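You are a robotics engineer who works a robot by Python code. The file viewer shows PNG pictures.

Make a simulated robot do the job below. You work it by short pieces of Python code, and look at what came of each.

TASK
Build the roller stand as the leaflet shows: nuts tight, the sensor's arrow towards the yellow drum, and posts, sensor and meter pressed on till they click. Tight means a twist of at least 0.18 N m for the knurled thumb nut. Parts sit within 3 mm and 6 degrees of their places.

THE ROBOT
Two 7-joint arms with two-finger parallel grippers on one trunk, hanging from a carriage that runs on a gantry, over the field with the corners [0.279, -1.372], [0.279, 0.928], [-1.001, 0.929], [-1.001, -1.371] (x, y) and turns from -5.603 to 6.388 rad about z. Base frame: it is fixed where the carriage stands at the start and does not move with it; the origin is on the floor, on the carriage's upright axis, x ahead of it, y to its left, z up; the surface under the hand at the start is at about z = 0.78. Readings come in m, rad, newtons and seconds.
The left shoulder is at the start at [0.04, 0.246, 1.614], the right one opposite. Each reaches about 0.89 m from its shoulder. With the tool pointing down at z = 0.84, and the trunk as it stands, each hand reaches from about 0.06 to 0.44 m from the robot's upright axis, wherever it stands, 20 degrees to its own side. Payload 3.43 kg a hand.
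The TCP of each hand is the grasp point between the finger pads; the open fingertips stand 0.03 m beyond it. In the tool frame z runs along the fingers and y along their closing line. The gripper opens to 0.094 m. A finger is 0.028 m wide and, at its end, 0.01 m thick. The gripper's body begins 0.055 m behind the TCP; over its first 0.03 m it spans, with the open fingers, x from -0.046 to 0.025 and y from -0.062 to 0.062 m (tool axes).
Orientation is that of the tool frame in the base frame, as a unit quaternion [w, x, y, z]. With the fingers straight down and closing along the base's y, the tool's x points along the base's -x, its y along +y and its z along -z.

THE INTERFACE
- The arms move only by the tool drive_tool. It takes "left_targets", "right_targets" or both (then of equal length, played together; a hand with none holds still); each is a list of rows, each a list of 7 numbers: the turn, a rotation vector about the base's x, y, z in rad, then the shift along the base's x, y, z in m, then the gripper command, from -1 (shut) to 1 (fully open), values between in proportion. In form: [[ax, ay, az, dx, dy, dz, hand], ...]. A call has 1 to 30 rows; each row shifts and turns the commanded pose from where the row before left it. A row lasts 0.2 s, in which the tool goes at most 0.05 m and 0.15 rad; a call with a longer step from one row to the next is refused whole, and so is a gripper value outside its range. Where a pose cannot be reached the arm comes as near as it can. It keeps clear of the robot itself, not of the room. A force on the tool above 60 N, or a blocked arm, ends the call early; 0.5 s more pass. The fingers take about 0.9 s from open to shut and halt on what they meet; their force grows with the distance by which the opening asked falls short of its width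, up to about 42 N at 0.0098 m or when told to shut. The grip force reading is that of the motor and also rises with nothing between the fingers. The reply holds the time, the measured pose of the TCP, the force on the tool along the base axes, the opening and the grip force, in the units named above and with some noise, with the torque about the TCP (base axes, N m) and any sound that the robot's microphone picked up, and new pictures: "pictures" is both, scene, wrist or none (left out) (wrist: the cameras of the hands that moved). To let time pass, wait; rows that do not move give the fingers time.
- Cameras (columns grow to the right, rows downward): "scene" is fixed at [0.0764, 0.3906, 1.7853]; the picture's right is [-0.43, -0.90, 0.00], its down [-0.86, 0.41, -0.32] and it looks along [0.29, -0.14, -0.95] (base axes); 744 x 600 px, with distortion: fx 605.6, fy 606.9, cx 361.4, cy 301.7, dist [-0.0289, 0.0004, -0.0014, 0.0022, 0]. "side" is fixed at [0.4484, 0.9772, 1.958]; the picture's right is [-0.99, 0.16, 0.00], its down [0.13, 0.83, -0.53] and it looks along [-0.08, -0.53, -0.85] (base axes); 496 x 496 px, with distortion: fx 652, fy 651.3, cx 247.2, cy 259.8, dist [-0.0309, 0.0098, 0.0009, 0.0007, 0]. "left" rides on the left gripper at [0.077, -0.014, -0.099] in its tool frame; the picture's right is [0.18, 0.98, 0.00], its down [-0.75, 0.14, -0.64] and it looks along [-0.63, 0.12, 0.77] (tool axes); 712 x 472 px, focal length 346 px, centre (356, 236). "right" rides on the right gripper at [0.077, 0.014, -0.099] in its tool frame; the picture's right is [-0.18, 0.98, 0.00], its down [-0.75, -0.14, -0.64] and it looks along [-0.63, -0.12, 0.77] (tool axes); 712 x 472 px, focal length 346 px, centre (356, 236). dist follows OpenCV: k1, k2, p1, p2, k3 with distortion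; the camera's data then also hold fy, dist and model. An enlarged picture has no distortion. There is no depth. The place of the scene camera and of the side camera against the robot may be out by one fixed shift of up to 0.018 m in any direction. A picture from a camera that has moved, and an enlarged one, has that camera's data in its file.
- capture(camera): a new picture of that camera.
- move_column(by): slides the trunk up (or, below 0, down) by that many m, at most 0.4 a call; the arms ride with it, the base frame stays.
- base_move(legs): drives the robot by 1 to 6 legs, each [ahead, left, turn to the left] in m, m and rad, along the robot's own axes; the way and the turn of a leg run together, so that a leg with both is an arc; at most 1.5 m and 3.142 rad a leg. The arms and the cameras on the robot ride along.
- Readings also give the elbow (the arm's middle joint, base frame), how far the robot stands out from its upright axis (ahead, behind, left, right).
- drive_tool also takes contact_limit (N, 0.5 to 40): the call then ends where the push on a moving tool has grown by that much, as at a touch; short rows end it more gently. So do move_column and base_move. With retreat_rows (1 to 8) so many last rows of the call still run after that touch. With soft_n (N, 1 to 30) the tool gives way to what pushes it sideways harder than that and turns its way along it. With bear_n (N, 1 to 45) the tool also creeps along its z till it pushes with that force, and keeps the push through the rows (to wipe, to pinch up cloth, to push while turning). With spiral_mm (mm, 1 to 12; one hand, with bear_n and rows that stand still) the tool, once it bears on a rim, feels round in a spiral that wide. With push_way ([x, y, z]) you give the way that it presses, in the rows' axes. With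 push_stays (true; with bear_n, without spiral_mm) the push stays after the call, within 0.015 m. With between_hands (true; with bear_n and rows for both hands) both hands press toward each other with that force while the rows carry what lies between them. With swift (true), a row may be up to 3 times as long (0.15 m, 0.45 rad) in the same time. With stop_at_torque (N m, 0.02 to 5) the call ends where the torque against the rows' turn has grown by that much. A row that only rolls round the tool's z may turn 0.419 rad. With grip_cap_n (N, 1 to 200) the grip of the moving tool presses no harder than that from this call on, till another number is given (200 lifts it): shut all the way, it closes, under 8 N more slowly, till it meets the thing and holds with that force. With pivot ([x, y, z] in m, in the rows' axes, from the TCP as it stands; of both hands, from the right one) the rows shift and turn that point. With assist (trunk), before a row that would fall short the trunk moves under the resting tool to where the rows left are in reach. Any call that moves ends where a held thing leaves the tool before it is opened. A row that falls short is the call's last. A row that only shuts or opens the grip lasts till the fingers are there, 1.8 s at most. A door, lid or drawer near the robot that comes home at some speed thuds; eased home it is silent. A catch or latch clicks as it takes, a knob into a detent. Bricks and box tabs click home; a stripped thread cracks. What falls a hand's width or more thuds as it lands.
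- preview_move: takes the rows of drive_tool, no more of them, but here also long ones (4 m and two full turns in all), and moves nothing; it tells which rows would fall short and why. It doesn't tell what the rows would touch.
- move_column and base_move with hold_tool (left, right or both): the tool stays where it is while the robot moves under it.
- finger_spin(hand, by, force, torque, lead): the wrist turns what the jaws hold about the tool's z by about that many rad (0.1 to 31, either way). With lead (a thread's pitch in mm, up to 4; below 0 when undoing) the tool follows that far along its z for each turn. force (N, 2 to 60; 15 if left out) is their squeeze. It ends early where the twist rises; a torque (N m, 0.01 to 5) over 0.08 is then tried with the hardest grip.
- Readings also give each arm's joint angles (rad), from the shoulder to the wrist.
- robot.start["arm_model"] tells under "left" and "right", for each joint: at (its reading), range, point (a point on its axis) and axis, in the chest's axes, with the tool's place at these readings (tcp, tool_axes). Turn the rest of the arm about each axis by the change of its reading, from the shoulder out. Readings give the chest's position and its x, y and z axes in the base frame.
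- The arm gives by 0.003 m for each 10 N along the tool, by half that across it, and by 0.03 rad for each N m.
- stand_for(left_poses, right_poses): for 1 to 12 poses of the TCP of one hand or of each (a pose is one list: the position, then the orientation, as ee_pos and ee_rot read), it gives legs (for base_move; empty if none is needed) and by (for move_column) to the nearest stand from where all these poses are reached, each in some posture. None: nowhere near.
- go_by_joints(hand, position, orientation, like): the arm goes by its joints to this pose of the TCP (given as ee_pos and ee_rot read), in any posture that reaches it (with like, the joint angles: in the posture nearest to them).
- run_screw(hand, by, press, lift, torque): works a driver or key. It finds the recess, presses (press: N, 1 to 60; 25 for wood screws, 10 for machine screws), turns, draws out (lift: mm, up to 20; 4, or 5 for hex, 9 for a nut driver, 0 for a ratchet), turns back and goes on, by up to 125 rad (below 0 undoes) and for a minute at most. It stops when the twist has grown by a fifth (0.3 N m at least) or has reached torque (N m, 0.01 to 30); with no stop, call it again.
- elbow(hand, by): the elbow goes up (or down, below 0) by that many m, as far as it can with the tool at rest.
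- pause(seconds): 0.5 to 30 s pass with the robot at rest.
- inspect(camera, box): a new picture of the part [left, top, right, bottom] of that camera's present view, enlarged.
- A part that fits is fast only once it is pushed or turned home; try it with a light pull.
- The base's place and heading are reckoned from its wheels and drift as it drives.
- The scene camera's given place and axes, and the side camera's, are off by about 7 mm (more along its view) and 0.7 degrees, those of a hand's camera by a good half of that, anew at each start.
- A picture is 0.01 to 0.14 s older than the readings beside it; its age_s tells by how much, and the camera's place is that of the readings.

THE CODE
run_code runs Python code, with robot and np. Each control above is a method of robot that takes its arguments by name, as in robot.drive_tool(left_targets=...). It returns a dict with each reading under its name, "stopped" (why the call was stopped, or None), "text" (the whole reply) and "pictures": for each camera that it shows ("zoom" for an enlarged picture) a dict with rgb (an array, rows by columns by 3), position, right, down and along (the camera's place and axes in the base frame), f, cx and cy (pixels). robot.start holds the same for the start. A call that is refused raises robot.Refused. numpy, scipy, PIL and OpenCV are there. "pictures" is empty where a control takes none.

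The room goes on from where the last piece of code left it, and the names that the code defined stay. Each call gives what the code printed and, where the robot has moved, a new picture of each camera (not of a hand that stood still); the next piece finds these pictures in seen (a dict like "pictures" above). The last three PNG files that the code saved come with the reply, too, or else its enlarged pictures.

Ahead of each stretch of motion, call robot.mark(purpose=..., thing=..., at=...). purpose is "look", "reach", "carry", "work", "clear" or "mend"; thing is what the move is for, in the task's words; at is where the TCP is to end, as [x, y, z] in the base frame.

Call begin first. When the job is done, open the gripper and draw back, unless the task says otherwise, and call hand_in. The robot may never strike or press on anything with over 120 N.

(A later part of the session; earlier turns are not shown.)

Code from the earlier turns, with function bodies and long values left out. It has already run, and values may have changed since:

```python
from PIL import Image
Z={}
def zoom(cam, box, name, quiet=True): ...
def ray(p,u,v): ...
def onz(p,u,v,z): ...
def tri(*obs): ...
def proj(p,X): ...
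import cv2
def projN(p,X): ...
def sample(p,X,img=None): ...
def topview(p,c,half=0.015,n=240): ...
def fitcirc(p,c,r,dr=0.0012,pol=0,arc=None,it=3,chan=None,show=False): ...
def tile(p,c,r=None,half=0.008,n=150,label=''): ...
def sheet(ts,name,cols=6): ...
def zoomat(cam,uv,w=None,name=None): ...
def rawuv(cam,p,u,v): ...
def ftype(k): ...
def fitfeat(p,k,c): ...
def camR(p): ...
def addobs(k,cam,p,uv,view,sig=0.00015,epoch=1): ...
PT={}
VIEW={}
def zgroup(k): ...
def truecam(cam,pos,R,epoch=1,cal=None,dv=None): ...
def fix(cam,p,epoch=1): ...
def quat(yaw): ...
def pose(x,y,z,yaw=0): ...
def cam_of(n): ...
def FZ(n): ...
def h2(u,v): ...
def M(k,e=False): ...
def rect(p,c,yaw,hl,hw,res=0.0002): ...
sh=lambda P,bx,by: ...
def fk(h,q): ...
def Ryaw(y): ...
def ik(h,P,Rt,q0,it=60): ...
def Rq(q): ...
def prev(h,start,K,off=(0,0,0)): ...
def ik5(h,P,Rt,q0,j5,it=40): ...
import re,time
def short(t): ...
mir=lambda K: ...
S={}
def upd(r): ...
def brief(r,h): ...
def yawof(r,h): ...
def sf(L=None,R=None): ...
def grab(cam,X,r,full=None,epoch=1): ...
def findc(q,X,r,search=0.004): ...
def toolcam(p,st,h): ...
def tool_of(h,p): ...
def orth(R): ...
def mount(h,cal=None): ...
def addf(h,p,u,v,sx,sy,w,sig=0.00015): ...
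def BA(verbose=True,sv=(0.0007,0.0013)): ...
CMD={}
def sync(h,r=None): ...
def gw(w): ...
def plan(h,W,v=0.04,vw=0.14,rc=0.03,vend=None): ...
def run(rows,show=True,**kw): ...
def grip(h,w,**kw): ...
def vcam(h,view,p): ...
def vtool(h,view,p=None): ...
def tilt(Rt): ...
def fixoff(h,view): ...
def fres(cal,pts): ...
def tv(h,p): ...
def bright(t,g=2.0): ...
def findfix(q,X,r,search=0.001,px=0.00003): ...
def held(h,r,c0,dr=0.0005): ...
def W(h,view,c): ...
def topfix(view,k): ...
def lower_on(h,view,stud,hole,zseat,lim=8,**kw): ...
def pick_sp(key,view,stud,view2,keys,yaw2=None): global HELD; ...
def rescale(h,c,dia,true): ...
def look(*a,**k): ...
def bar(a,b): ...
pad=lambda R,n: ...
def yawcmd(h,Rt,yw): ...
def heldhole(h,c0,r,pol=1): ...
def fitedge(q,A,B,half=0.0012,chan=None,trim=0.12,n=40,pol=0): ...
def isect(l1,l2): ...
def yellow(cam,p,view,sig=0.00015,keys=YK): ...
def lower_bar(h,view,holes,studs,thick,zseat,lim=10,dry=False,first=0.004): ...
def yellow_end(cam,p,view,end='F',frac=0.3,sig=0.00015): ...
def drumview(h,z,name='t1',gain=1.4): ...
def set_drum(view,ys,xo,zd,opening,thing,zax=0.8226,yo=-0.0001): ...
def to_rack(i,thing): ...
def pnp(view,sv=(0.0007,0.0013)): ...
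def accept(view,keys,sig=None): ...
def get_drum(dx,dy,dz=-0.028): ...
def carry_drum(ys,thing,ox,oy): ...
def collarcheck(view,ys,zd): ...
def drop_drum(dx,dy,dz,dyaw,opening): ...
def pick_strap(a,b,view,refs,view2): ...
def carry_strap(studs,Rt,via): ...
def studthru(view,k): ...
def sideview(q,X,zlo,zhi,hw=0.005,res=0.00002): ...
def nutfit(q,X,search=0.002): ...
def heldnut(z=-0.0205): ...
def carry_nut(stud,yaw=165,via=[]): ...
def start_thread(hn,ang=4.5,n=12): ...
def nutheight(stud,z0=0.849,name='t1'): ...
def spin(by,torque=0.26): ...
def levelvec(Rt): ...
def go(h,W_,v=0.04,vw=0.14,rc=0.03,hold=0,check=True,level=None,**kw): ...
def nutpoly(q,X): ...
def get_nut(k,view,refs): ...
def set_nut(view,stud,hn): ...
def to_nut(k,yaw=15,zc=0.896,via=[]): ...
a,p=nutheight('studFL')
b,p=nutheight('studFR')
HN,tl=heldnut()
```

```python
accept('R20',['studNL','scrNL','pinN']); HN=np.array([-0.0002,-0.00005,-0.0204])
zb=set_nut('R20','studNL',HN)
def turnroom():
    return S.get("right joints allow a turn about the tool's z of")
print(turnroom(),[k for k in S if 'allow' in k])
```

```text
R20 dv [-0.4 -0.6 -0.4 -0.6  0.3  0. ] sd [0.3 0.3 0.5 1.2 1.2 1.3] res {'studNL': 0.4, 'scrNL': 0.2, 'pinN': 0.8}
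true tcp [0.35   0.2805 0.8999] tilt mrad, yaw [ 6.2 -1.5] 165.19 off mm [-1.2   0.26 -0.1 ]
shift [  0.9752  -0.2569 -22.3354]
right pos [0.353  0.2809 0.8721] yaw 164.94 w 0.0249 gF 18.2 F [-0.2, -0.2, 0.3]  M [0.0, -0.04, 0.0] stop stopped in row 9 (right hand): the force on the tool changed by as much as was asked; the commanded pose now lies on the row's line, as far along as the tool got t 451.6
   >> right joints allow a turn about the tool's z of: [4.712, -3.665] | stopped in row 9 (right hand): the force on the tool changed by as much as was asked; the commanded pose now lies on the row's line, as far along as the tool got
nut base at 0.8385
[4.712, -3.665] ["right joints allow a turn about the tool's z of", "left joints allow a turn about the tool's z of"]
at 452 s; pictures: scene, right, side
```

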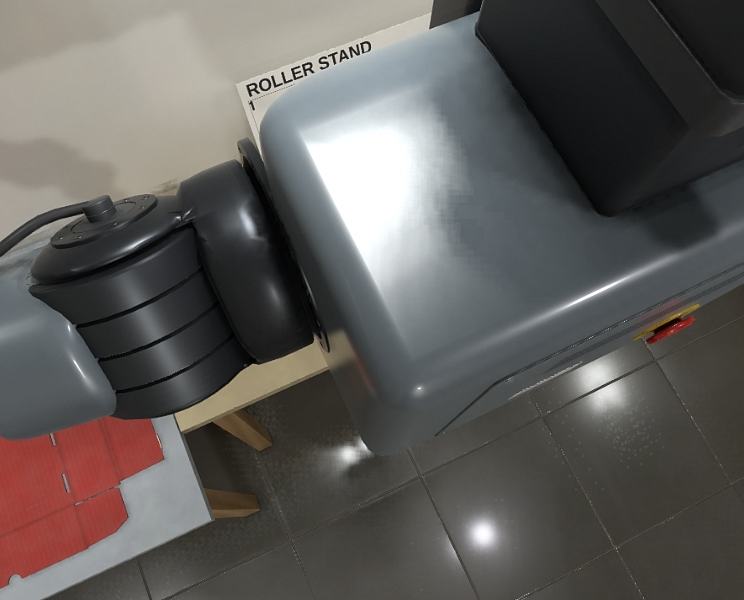

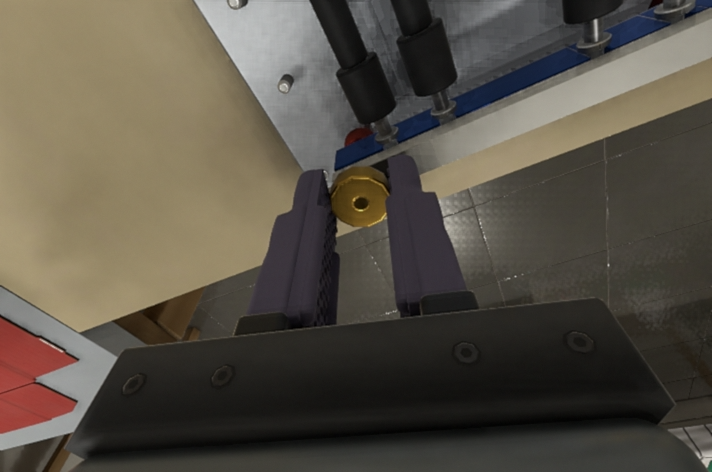

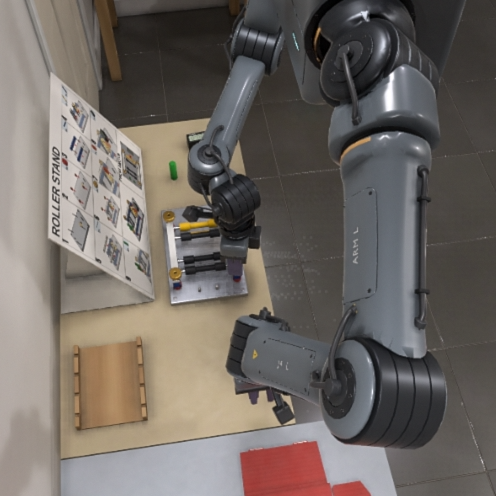

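```python
r=start_thread(HN,4.2,11)
if r and not r['stopped']:
    r=spin(31)
    if not r['stopped']: r=spin(20)
```

```text
right pos [0.3517 0.2809 0.872 ] yaw -76.03 w 0.0253 gF 17.6 F [1.0, 0.8, 2.6]  M [-0.01, 0.07, 0.04] stop None t 454.4
   >> right joints allow a turn about the tool's z of: [0.524, -6.283]
right pos [0.3525 0.2793 0.8685] yaw -87.08 w 0.0388 gF 0.1 F [-0.6, 0.2, -1.1] [-0.27, -0.37, 0.21] M [0.0, 0.02, 0.02] stop None t 515.6
[-0.001, 0.689, 0.725, 0.001]
   >> fingers rolled: 15.882 | strokes: 6
right pos [0.354  0.2784 0.8698] yaw -58.00 w 0.0394 gF 0.0 F [0.0, -0.4, -0.1] [0.1, -0.06, -0.03] M [0.01, -0.03, 0.0] stop the twist at the wrist rose to the torque asked for t 577.2
[-0.004, 0.485, 0.875, -0.001]
   >> fingers rolled: 12.043 | strokes: 6 | stopped: the twist at the wrist rose to the torque asked for
at 577 s; pictures: scene, right, side
```

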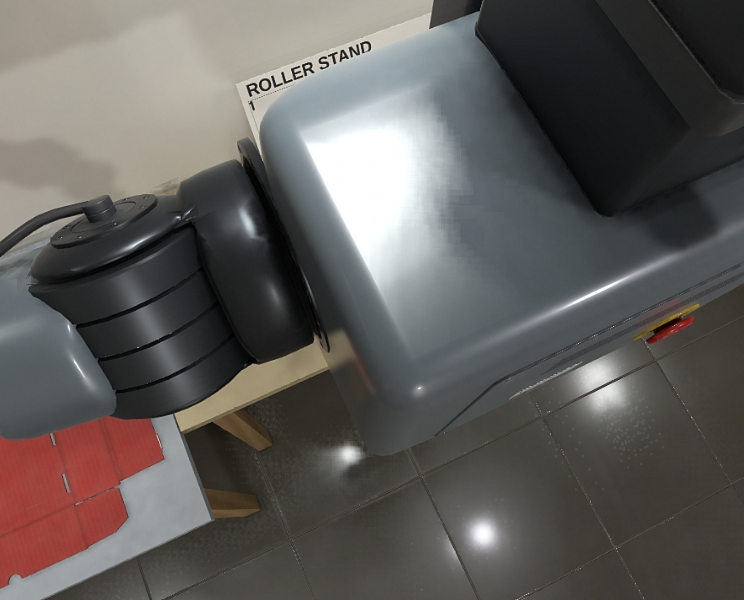

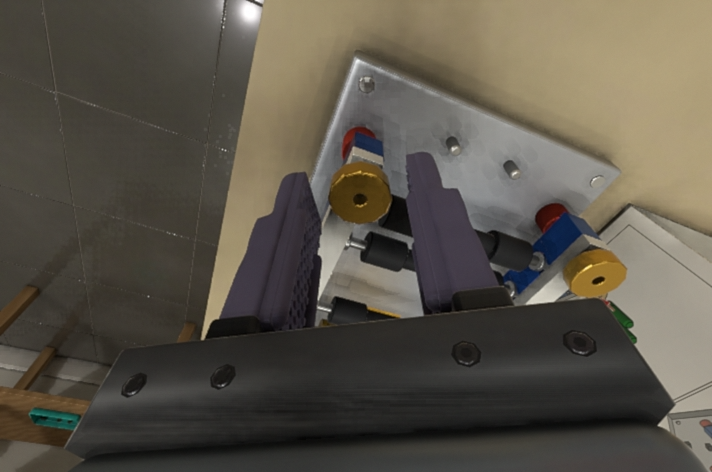

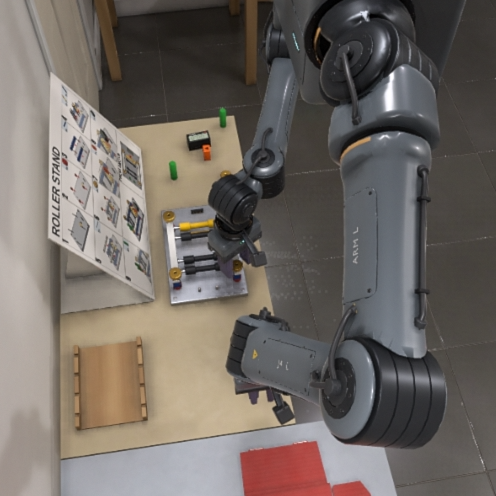

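```python
r=to_nut('nut4',45)
ts=look('right','R21',['nut4','scrNR','scrFR','studNR'],name='t2')
a,p=nutheight('studNL'); sheet([a],'t1',1)
```

```text
right pos [ 0.3356 -0.0035  0.8359] yaw 45.28 w 0.0394 gF 0.1 F [-0.1, -0.4, -1.0]  M [0.0, 0.0, 0.01] stop None t 580.8
   >> right joints allow a turn about the tool's z of: [2.269, -4.887]
[0.001, -0.385, 0.923, -0.003]
R21 nut4 d [ 0.51 -0.13] dia 25.2 e 0.15
R21 scrNR d [0.44 0.72] dia 7.4 e 0.20
R21 scrFR d [ 2.12 -0.31] dia 8.8 e 0.25
R21 studNR d [1.18 0.21] dia 3.0 e 0.00
studNL nut rim z 0.8482 (on the table: 0.7916) dia 24.5 -> base z 0.8358
at 581 s; pictures: scene, right, side, t2.png, t1.png
```

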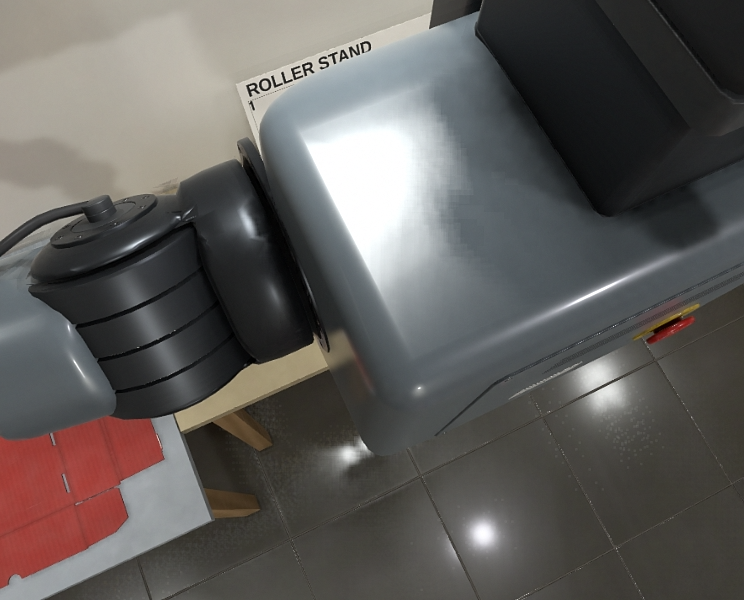

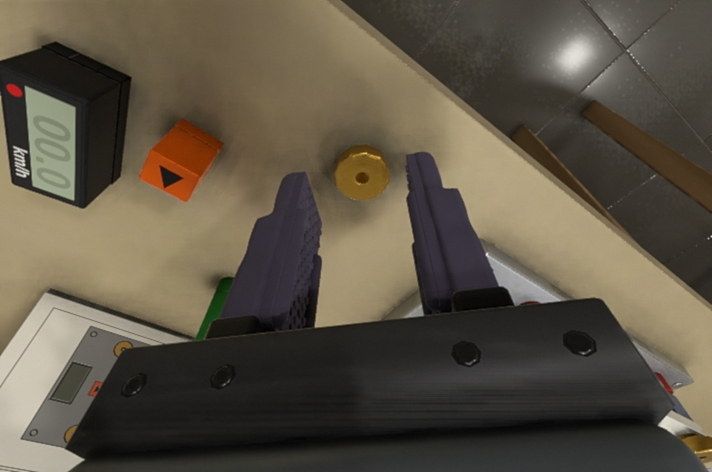

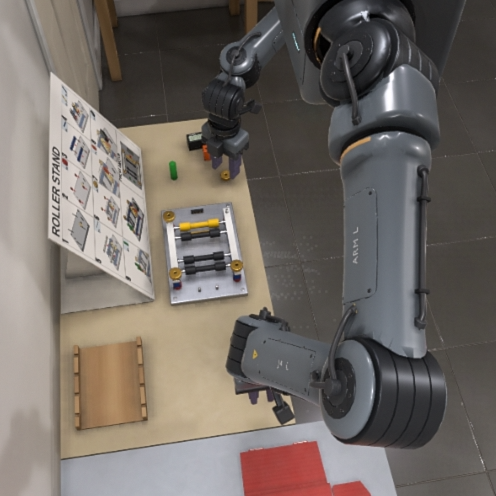

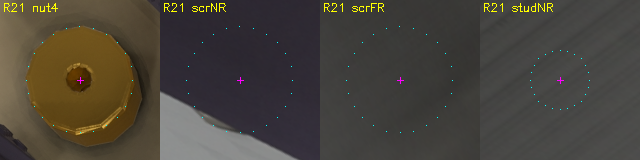

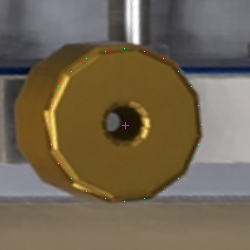

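```python
Z['r21_sensor']=zoomat('right',(182,160),130); Z['r21_meter']=zoomat('right',(80,125),260)
get_nut('nut4','R21',[])
r=carry_nut('studNR')
ts=look('right','R22',['studNR','scrNR','scrNL','scrFR'],name='t2')
HN,tl=heldnut(); sheet([tl],'t1',1)
```

```text
R21 dv [-0.3  0.1 -0.1  0.   0.2  0.1] sd [0.4 0.4 0.6 1.3 1.3 1.3] res {'nut4': 0.2}
true tcp [ 0.3351 -0.0045  0.8361] tilt mrad, yaw [ 4.7 -3.9] 45.27 off mm [-0.82 -1.23 -1.89]
shift [  0.9604   1.112  -23.1132]
right pos [ 0.3347 -0.003   0.8153] yaw 45.28 w 0.0394 gF 0.0 F [-0.5, -0.3, -0.3]  M [0.0, -0.02, -0.01] stop None t 581.7
   >> right joints allow a turn about the tool's z of: [2.094, -4.887]
right pos [ 0.3351 -0.0031  0.8151] yaw 45.18 w 0.0245 gF 20.6 F [-0.5, 0.3, 0.0] [-0.12, 0.04, 0.26] M [-0.03, 0.04, 0.02] stop None t 583.3
   >> right joints allow a turn about the tool's z of: [2.094, -4.887]
[-0.001, -0.384, 0.923, 0.0]
right pos [0.3494 0.1361 0.8978] yaw 165.30 w 0.0245 gF 20.1 F [-1.9, 1.8, -1.0]  M [-0.01, 0.01, 0.02] stop None t 587.5
   >> right joints allow a turn about the tool's z of: [6.283, -2.269]
R22 scrNR d [0.77 0.59] dia 8.0 e 0.06
R22 scrNL d [-0.84  2.59] dia 8.6 e 0.23
R22 studNR d [0.95 0.2 ] dia 3.0 e 0.00
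nut in hand [ -0.25   0.   -20.5 ]
at 588 s; pictures: scene, right, side, t2.png, t1.png
```

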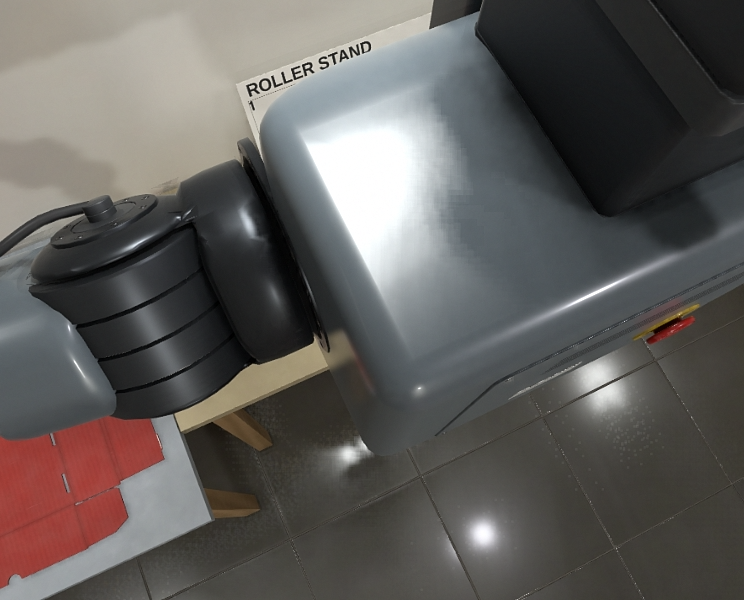

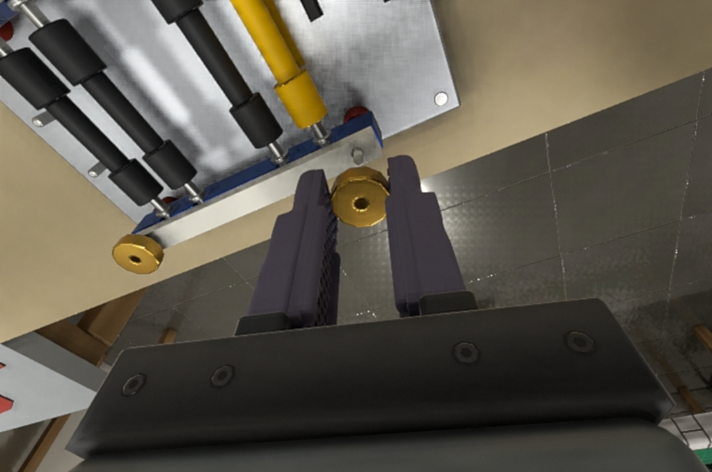

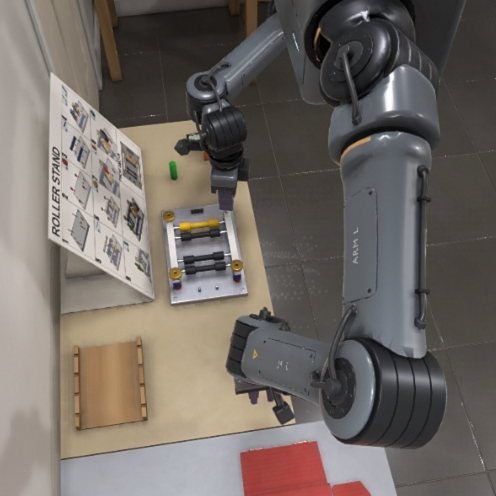

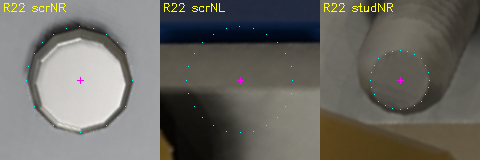

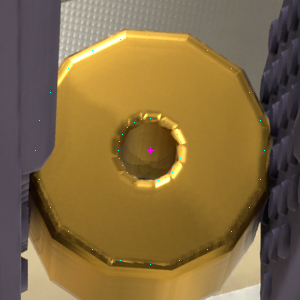

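```python
accept('R22',['studNR','scrNR']); HN=np.array([-0.0001,0,-0.0207])
zb=set_nut('R22','studNR',HN)
if zb<0.8405:
    r=start_thread(HN,min(4.5,turnroom()[0]-0.3),12)
    if r and not r['stopped']:
        r=spin(31)
        if not r['stopped']: r=spin(20)
```

```text
R22 dv [-0.5 -0.3  0.5 -0.3  0.3  0.2] sd [0.3 0.3 0.6 1.2 1.2 1.3] res {'studNR': 0.6, 'scrNR': 0.6}
true tcp [0.3498 0.1358 0.8982] tilt mrad, yaw [-1.9 -2.4] 165.29 off mm [-1.81 -0.32 -1.8 ]
shift [  1.7215   0.353  -20.2785]
right pos [0.3525 0.1377 0.8742] yaw 165.18 w 0.0247 gF 20.3 F [0.4, 0.7, 0.5]  M [-0.03, -0.01, 0.0] stop stopped in row 9 (right hand): the force on the tool changed by as much as was asked; the commanded pose now lies on the row's line, as far along as the tool got t 590.0
   >> right joints allow a turn about the tool's z of: [5.411, -3.491] | stopped in row 9 (right hand): the force on the tool changed by as much as was asked; the commanded pose now lies on the row's line, as far along as the tool got
nut base at 0.8402999999999999
right pos [0.352  0.1355 0.8723] yaw -92.92 w 0.0247 gF 20.3 F [-0.8, 3.8, 3.0]  M [0.0, 0.01, 0.04] stop None t 593.1
   >> right joints allow a turn about the tool's z of: [0.873, -6.283]
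right pos [0.352  0.135  0.8706] yaw -123.69 w 0.0388 gF 0.1 F [-0.1, 0.2, -0.2] [-0.5, 0.24, 0.1] M [0.01, 0.0, 0.01] stop None t 654.0
[-0.006, 0.882, 0.472, -0.001]
   >> fingers rolled: 16.232 | strokes: 6
right pos [0.3519 0.1353 0.8698] yaw -4.02 w 0.0384 gF 0.2 F [0.8, -0.3, 1.1] [-0.05, 0.03, 0.15] M [0.0, 0.02, 0.0] stop the twist at the wrist rose to the torque asked for t 702.3
[-0.013, 0.035, 0.999, 0.005]
   >> fingers rolled: 7.33 | strokes: 5 | stopped: the twist at the wrist rose to the torque asked for
at 702 s; pictures: scene, right, side
```

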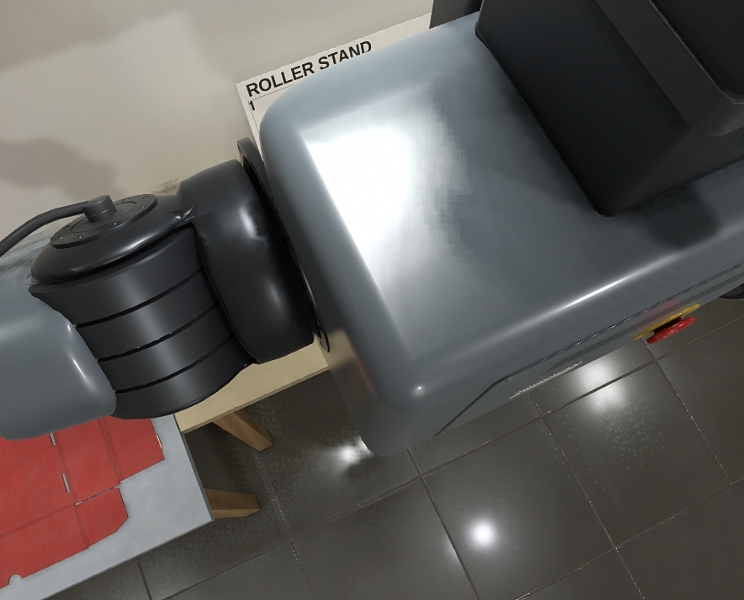

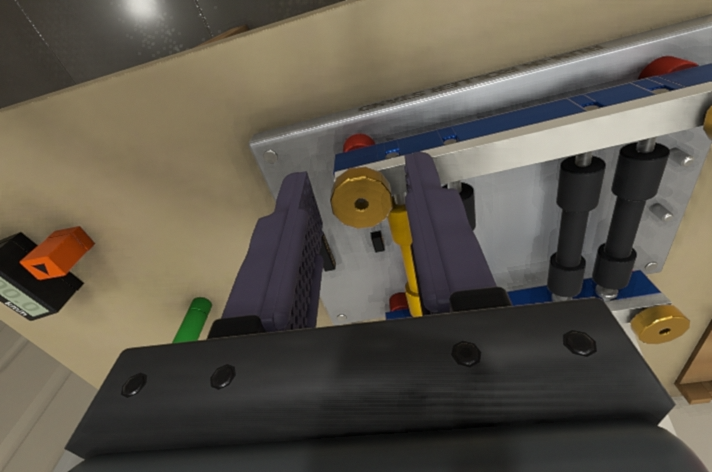

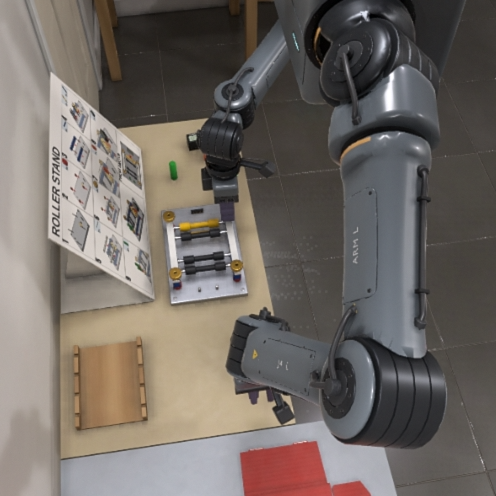

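```python
def grid(q,c,yaw,hx,hy,res,gain=1.5,box=None):
    """top view, up = direction yaw; mm ticks; optional box half sizes"""
    u=np.array([np.cos(yaw),np.sin(yaw),0]); v=np.array([-np.sin(yaw),np.cos(yaw),0])
    a=np.arange(hx,-hx-1e-9,-res); b=np.arange(hy,-hy-1e-9,-res)
    im=np.ascontiguousarray(bright(sample(q,np.array(c)+a[:,None,None]*u+b[None,:,None]*v).clip(0,255),gain))
    px=lambda x,y:(int(round((hy-y)/res)),int(round((hx-x)/res)))
    cv2.drawMarker(im,px(0,0),(255,0,255),cv2.MARKER_CROSS,9,1)
    if box:
        for sx in(1,-1):
            for sy in(1,-1): cv2.drawMarker(im,px(sx*box[0],sy*box[1]),(0,255,255),cv2.MARKER_CROSS,11,1)
    return im
SE=np.mean([M(k) for k in('se_FL','se_FR','se_NR','se_NL')],0); ME=np.mean([M(k) for k in('me_FL','me_FR','me_NR','me_NL')],0); print(SE,ME)
ims=[grid(vcam('right',v,Z[n]),SE,np.radians(-3),0.014,0.014,0.00008,1.2,(0.008,0.010)) for v,n in[('R12','r12_sensor'),('R19','r19_sensor'),('R21','r21_sensor')]]
Image.fromarray(np.hstack(ims)).save('t1.png')
ims=[grid(vcam('right',v,Z[n]),ME,np.radians(6.5),0.034,0.02,0.00012,2.2,(0.027,0.014)) for v,n in[('R12','r12_meter'),('R19','r19_meter'),('R21','r21_meter')]]
Image.fromarray(np.hstack(ims)).save('t2.png')
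HS=np.array([0.4137,0.1322,0.800]); HM=np.array([0.4137,0.0962,0.800])
ims=[grid(vcam('right',v,Z[n]),X,0,0.018,0.008,0.00006,3,bx) for v,n in[('R6','r6_hdr'),('R13','r13_hdr')] for X,bx in[(HS,(0.006,0.0035)),(HM,(0.014,0.004))]]
Image.fromarray(np.hstack(ims)).save('t3.png')
```

```text
[ 0.3716 -0.0732  0.8103] [ 0.3865 -0.1161  0.8085]
at 702 s; pictures: t1.png, t2.png, t3.png
```

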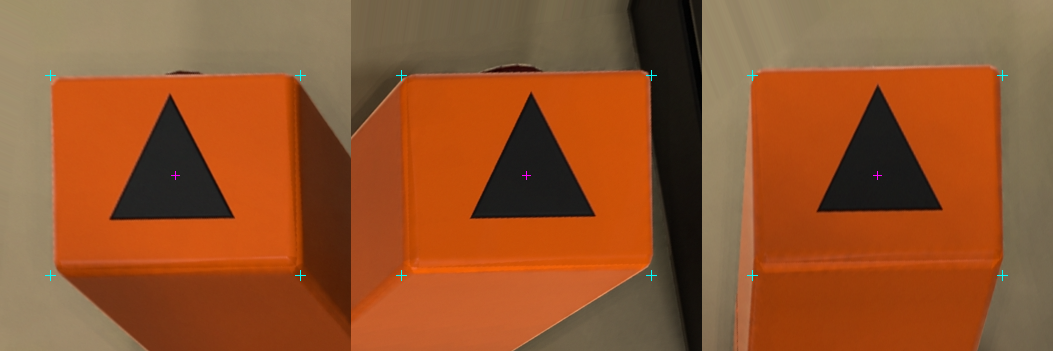

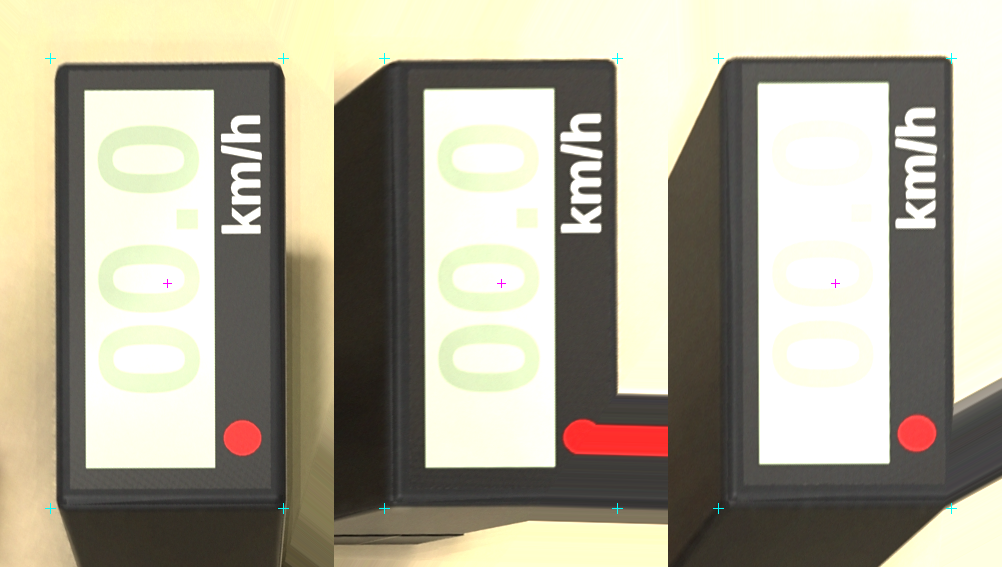

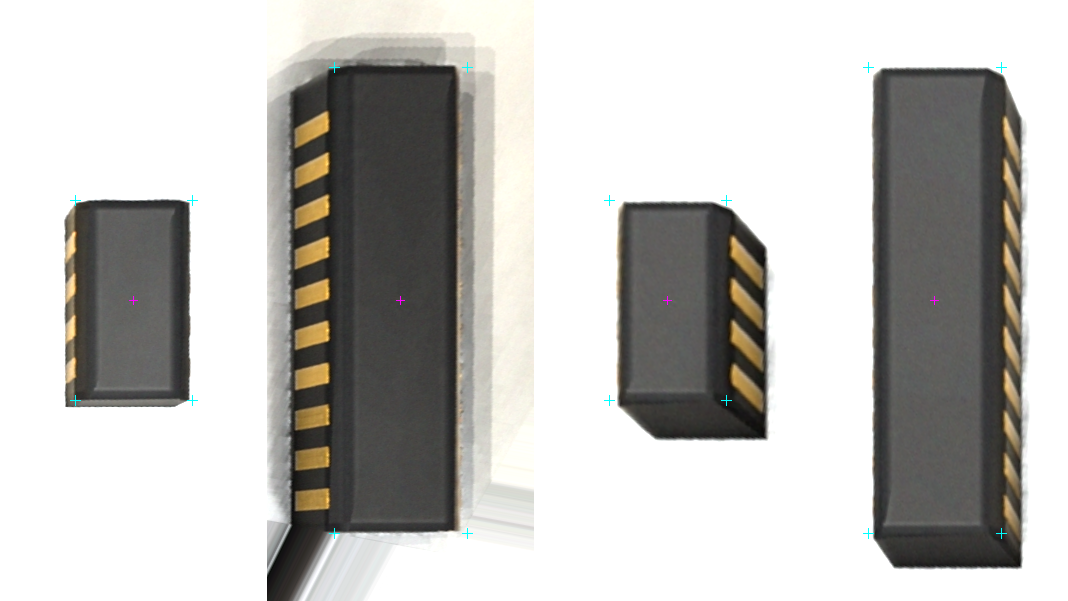

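```python
import inspect as _i
print(list(Z.keys()))
p=zoom('side',[0,0,496,496],'t1')
p=zoom('right',[0,0,712,472],'t2')
```

```text
['side_plate', 'side_parts', 'side_left', 'sc_plate', 'sc_parts', 'sc_left', 'sc_pL', 'sc_pR', 'sc_q2', 'sc_drums', 'sc_rails', 'sc_q1', 'l0_rails', 'l0_plate', 'l0_drums', 'si_drums', 'si_rails', 'si_q2', 'r0_parts', 'sc_leaf', 'si_leaf', 'si_hdr', 'si_q1', 'si_pins', 'sc_r2', 'sc_s1', 't2', 't3', 'rf_open_a', 'rf_open_b', 'lf_open_a', 'lf_open_b', 'r_hold1', 'r6_hdr', 'si_parts2', 'si_left2', 'si_t', 'r12_sensor', 'r12_meter', 'r13_hdr', 'l_t', 'r_nut1', 'r19_sensor', 'r19_meter', 'r21_sensor', 'r21_meter']
at 702 s; pictures: t1.png, t2.png
```

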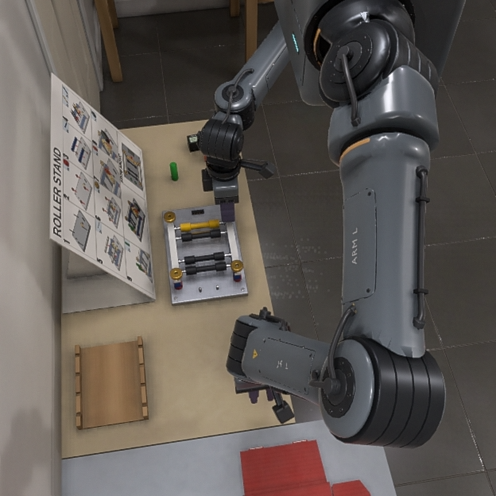

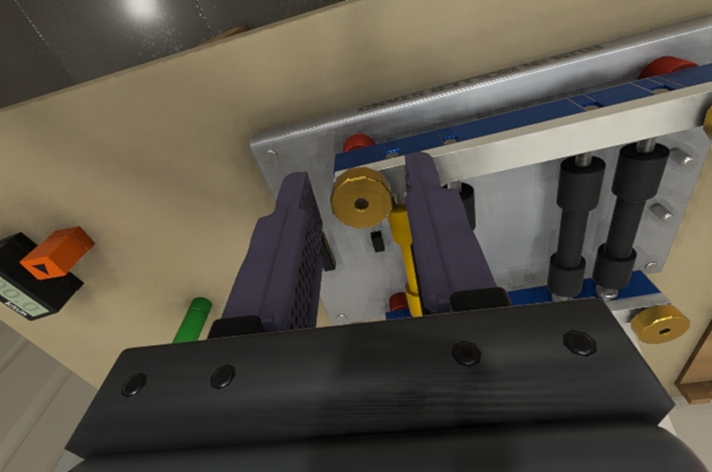

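```python
import os
print([f for f in os.listdir('.') if f.endswith('.png')])
Image.fromarray(Z['sc_leaf']['rgb']).save('t1.png')
p=zoom('side',[85,130,165,270],'t2')
p=zoom('right',[0,200,160,340],'t3')
```

```text
['sc_drums.png', 'sc_left.png', 'l0_plate.png', 'sc_plate.png', 'sc_leaf.png', 'l_t.png', 'side_parts.png', 'l0_drums.png', 'sc_pL.png', 'si_parts2.png', 'a.png', 'lf_open_a.png', 'si_drums.png', 'si_left2.png', 'c.png', 'si_hdr.png', 'sc_q2.png', 't3.png', 'sc_pR.png', 'si_q1.png', 'sc_rails.png', 'sc_parts.png', 'si_rails.png', 'side_left.png', 'r_hold1.png', 't2.png', 'rf_open_b.png', 'l0_rails.png', 'sc_q1.png', 'rf_open_a.png', 'r6_hdr.png', 'r0_parts.png', 'side_plate.png', 't1.png', 'si_t.png', 'lf_open_b.png', 'si_leaf.png', 'si_q2.png', 'b.png']
at 702 s; pictures: t1.png, t2.png, t3.png
```

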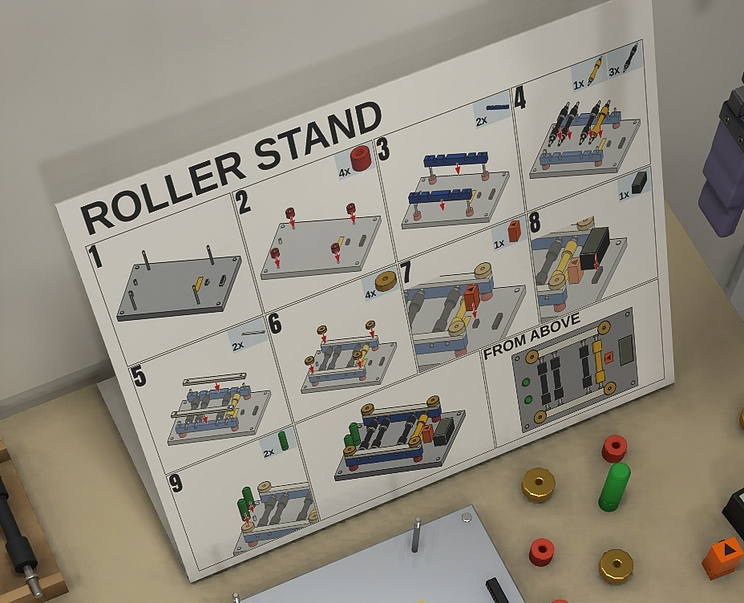

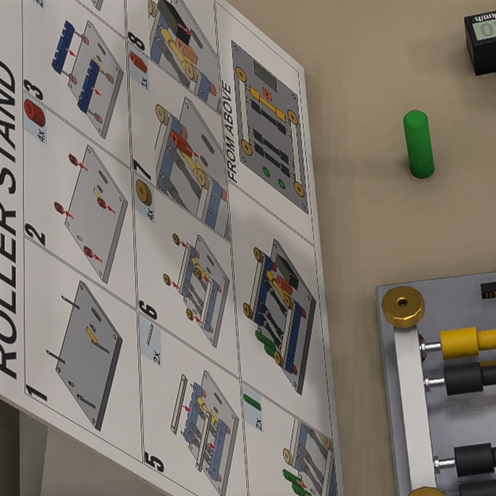

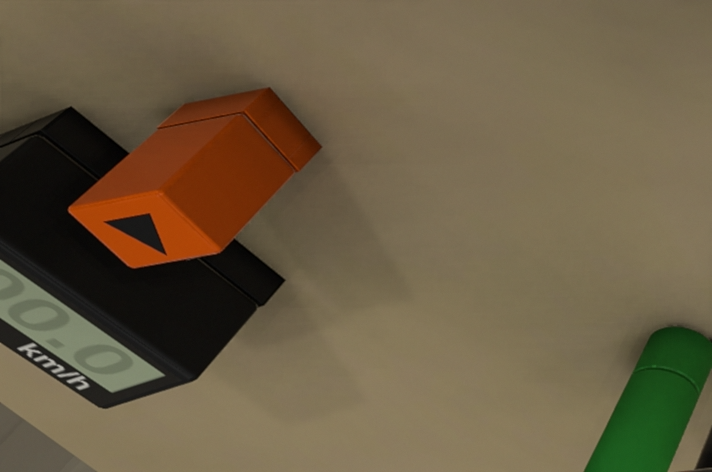

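```python
print(SE,ME,HS,HM)
level=levelvec(Rq(S['right_ee_rot']).as_matrix()); print(level)
robot.mark(purpose='reach',thing='sensor',at=[0.367,-0.073,0.852])
r=go('right',[(0.352,0.135,0.900,None,None),(0.362,-0.03,0.888,-2.5,0.027),(0.3675,-0.073,0.853,-2.5,0.027)],v=0.04,rc=0.018,level=level,grip_cap_n=200)
print(tilt(Rq(S['right_ee_rot']).as_matrix()))
ts=look('right','R24',['scrNR','scrFR'],ts=[])
t,p=nutheight('studNR',name='t3')
sheet(ts,'t1',2)
```

```text
[ 0.3716 -0.0732  0.8103] [ 0.3865 -0.1161  0.8085] [0.4137 0.1322 0.8   ] [0.4137 0.0962 0.8   ]
[-0.0109 -0.0256 -0.    ]
right pos [ 0.3674 -0.0727  0.8518] yaw -2.41 w 0.0272 gF 0.1 F [0.3, 0.4, -0.1]  M [-0.02, 0.02, 0.04] stop None t 704.6
   >> right joints allow a turn about the tool's z of: [1.745, -5.061]
(array([-2.,  2.]), -2.41)
R24 scrFR d [-0.66 -0.44] dia 9.3 e 0.26
studNR nut rim z 0.8479 (on the table: 0.7916) dia 24.7 -> base z 0.8355
at 705 s; pictures: scene, right, side, t1.png
```

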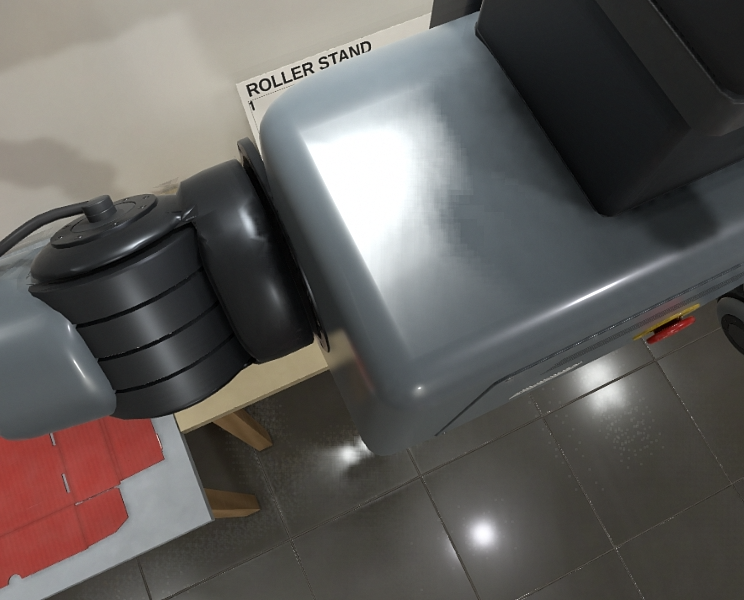

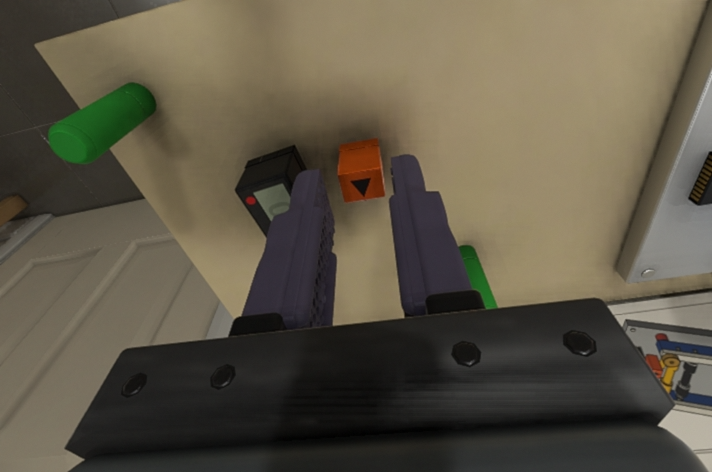

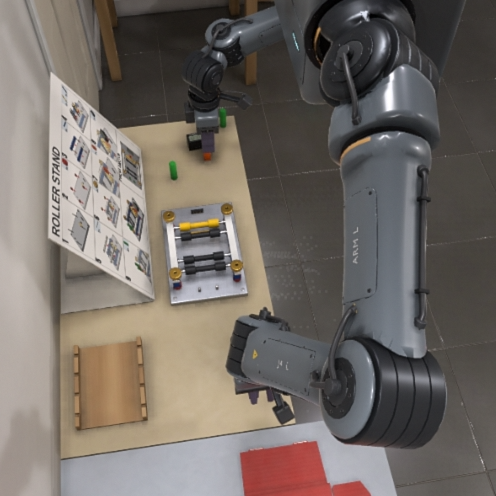

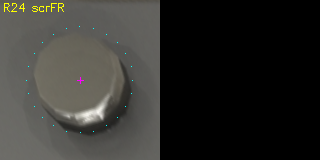

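```python
p=zoomat('right',(361,175),118,'r24_sensor')
T,Rt=vtool('right','R24') if 'R24' in VIEW else (None,None)
print(T)
q=tv('right',p)
qw=fix('right',p)
im=grid(qw,SE,np.radians(-2.5),0.016,0.016,0.00005,gain=1.2,box=(0.008,0.010))
Image.fromarray(im).save('t1.png')
```

```text
None
at 705 s; pictures: r24_sensor.png, t1.png
```

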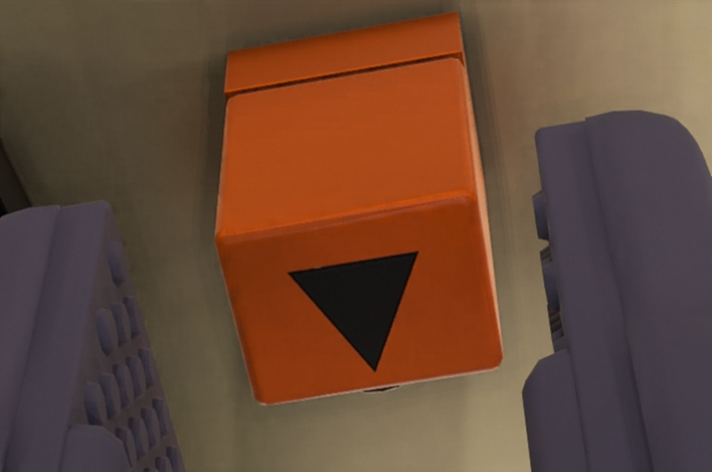

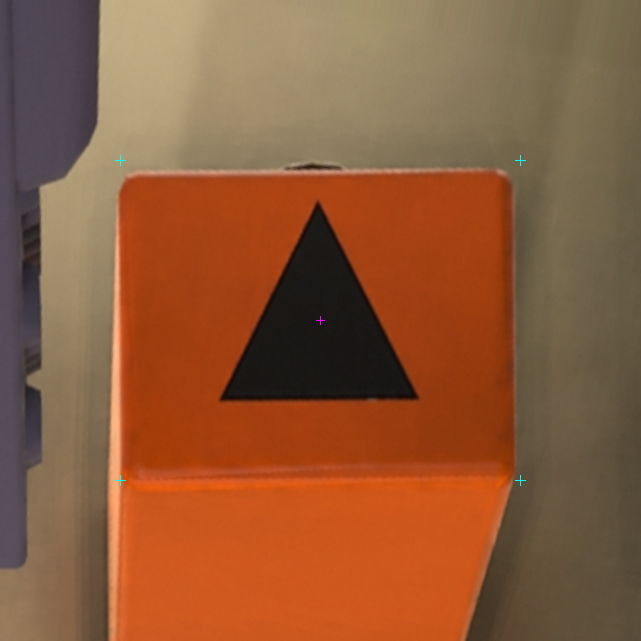

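```python
print(CMD['right'])
robot.mark(purpose='reach',thing='sensor',at=[0.3668,-0.0728,0.827])
r=go('right',[(0.3668,CMD['right']['p'][1],0.8282,-2.3,None)],v=0.02,contact_limit=6)
if not r['stopped']:
    r=grip('right',-1,grip_cap_n=40)
time.sleep(0.4)
p=zoomat('right',(361,215),118,'r25_sensor')
q=tv('right',p); zt=0.8103-S['right_ee_pos'][2]; print(zt)
im=grid(q,[0.0045,0,zt],0,0.016,0.016,0.00005,gain=1.2,box=(0.008,0.010))
Image.fromarray(im).save('t1.png')
```

```text
{'p': array([ 0.3675, -0.073 ,  0.853 ]), 'yaw': np.float64(-0.04363323129985824), 'g': np.float64(-0.4267515923566879)}
right pos [ 0.366  -0.0717  0.8284] yaw -2.52 w 0.0272 gF 0.1 F [0.0, -0.3, 0.5]  M [0.0, -0.01, 0.0] stop None t 706.0
   >> right joints allow a turn about the tool's z of: [1.745, -5.061]
right pos [ 0.3656 -0.0717  0.8282] yaw -2.52 w 0.0186 gF 41.6 F [-0.3, 0.3, -0.5] [0.19, 0.17, 0.09] M [-0.02, 0.02, 0.01] stop None t 706.8
   >> right joints allow a turn about the tool's z of: [1.745, -5.061]
-0.017900000000000027
at 707 s; pictures: scene, right, side, r25_sensor.png, t1.png
```

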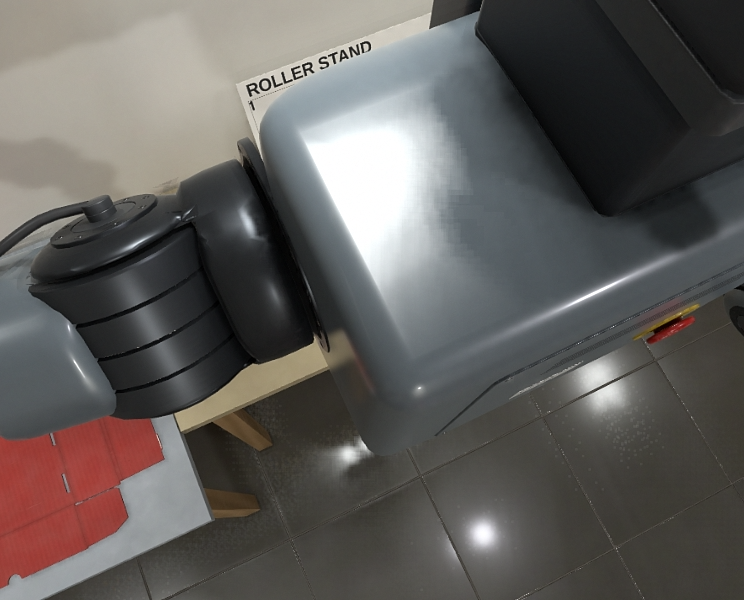

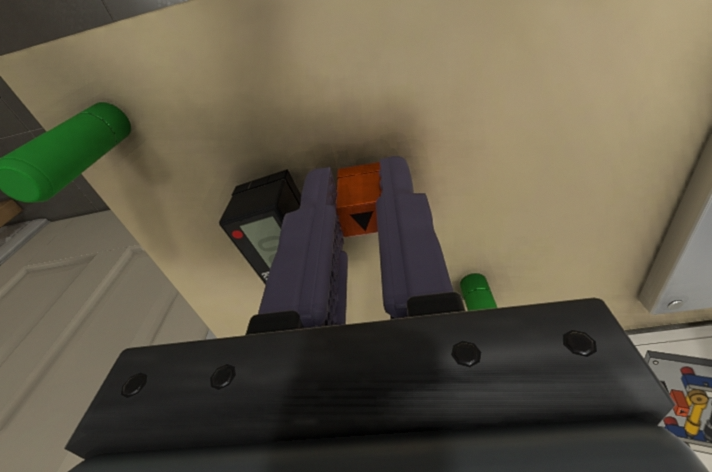

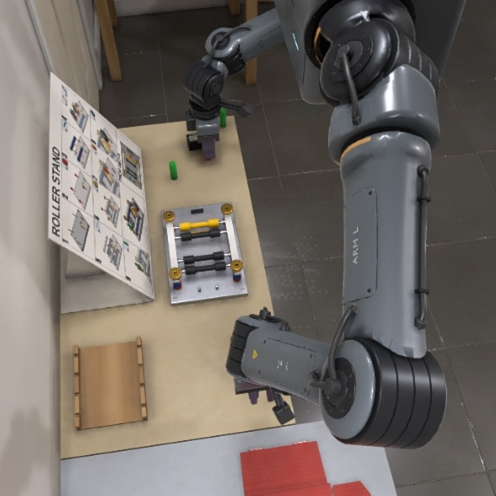

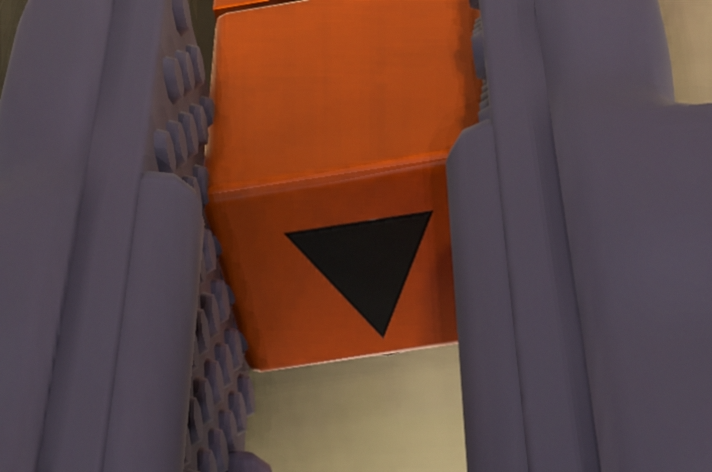

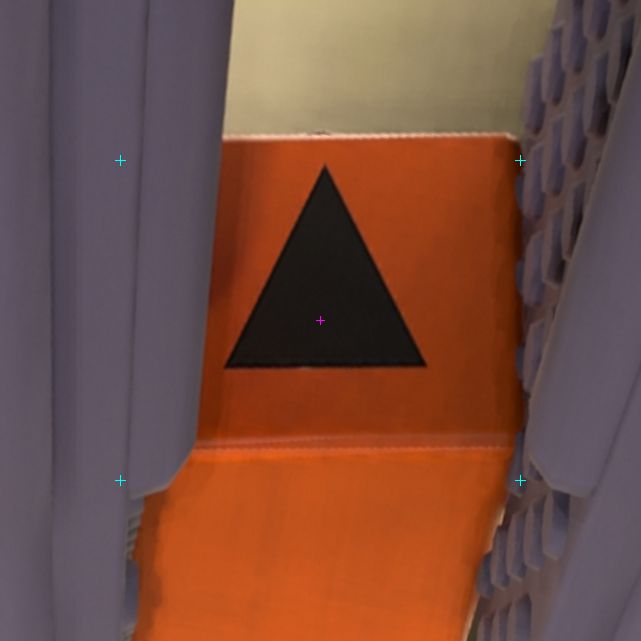

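```python
def trifit(q,c,z):
    # triangle edges on the plane z (axes of q); c = rough centre of the top
    c=np.array([c[0],c[1],z]); 
    return c
def isect(a,b):
    t=np.linalg.solve(np.c_[a[1][:2],-b[1][:2]],(b[0]-a[0])[:2]); return a[0]+t[0]*a[1]
def triangle(q,uvs,z):
    P=[onz(q,u,v,z) for u,v in uvs]
    E=[fitedge(q,P[i],P[(i+1)%3],half=0.0006,trim=0.15) for i in range(3)]
    return np.array([isect(E[i-1],E[i]) for i in range(3)])
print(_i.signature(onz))
q1=tv('right',Z['r24_sensor']); q2=tv('right',Z['r25_sensor'])
z1=-0.040; z2=-0.0165
A=triangle(q1,[(375,371),(288,272),(418,251)],z1); B=triangle(q2,[(384,337),(285,234),(432,211)],z2)
for X in(A,B): print((X*1e3).round(2),'base',np.linalg.norm(X[1]-X[2])*1e3,'h',np.linalg.norm(X[0]-(X[1]+X[2])/2)*1e3)
# silhouettes in picture 1
def e(q,a,b,z,**k):
    o=fitedge(q,onz(q,*a,z),onz(q,*b,z),**k); return o
zb=z1-0.0315
for nm,a,b,z in[('far top',(262,404),(497,367),z1),('left top',(217,250),(255,395),z1),('right top',(477,200),(500,355),z1),('near top',(225,243),(468,198),z1),('bottom back',(230,51),(455,13),zb)]:
    o=e(q1,a,b,z,half=0.0006); print(nm,(o[0]*1e3).round(2),o[1].round(3),round(o[2],3))
for uv in[(227,52),(459,13)]: print((onz(q1,*uv,zb)*1e3).round(2))
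p=zoomat('right',(361,180),118,'r25_sensor_b')
```

```text
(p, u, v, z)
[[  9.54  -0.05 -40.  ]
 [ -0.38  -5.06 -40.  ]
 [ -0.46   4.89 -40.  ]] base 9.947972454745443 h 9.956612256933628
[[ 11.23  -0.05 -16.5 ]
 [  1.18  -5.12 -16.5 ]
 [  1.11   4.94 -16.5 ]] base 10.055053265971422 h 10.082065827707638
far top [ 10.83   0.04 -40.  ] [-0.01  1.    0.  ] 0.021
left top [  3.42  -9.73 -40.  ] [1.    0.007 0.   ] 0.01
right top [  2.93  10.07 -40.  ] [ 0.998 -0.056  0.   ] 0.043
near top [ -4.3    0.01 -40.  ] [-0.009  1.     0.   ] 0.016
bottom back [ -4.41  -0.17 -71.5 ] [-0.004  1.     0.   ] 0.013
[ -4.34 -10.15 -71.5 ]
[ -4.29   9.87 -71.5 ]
at 707 s; pictures: r25_sensor_b.png
```

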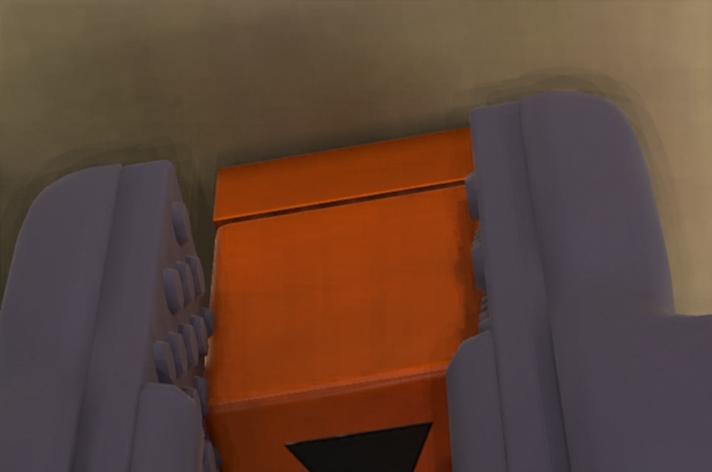

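```python
q3=tv('right',Z['r25_sensor_b'])
o=e(q3,(222,169),(465,128),-0.0465,half=0.0006); print('bottom back',(o[0]*1e3).round(2),o[1].round(3))
cS=np.array([0.0042,0,-0.0465])
robot.mark(purpose='carry',thing='sensor',at=[0.4137,0.128,0.841])
r=go('right',[(0.3668,-0.072,0.872,None,None),(0.4137,0.085,0.873,90,None),(0.4137,0.1275,0.867,90,None)],v=0.04,vw=0.145,rc=0.02)
ts=look('right','R26',['scrNR','scrFR','scrNL','scrFL','pinF','pinN'],ts=[])
sheet(ts,'t1',len(ts))
p=zoomat('right',(361,165),118,'t2')
```

```text
bottom back [ -3.92  -0.2  -46.5 ] [-0.002  1.     0.   ]
right pos [0.4131 0.1297 0.8661] yaw 89.84 w 0.0186 gF 42.0 F [-1.0, 0.4, 0.0]  M [0.02, -0.02, 0.01] stop None t 710.2
   >> right joints allow a turn about the tool's z of: [5.061, -4.712]
R26 scrNR d [ 0.69 -0.38] dia 8.0 e 0.04
R26 scrFR d [ 0.9  -0.43] dia 8.1 e 0.05
R26 scrNL d [-0.85 -1.31] dia 7.4 e 0.23
R26 scrFL d [ 2.29 -2.55] dia 8.5 e 0.20
R26 pinF d [1.58 0.29] dia 3.0 e 0.00
R26 pinN d [ 0.07 -0.5 ] dia 3.0 e 0.00
at 710 s; pictures: scene, right, side, t1.png, t2.png
```

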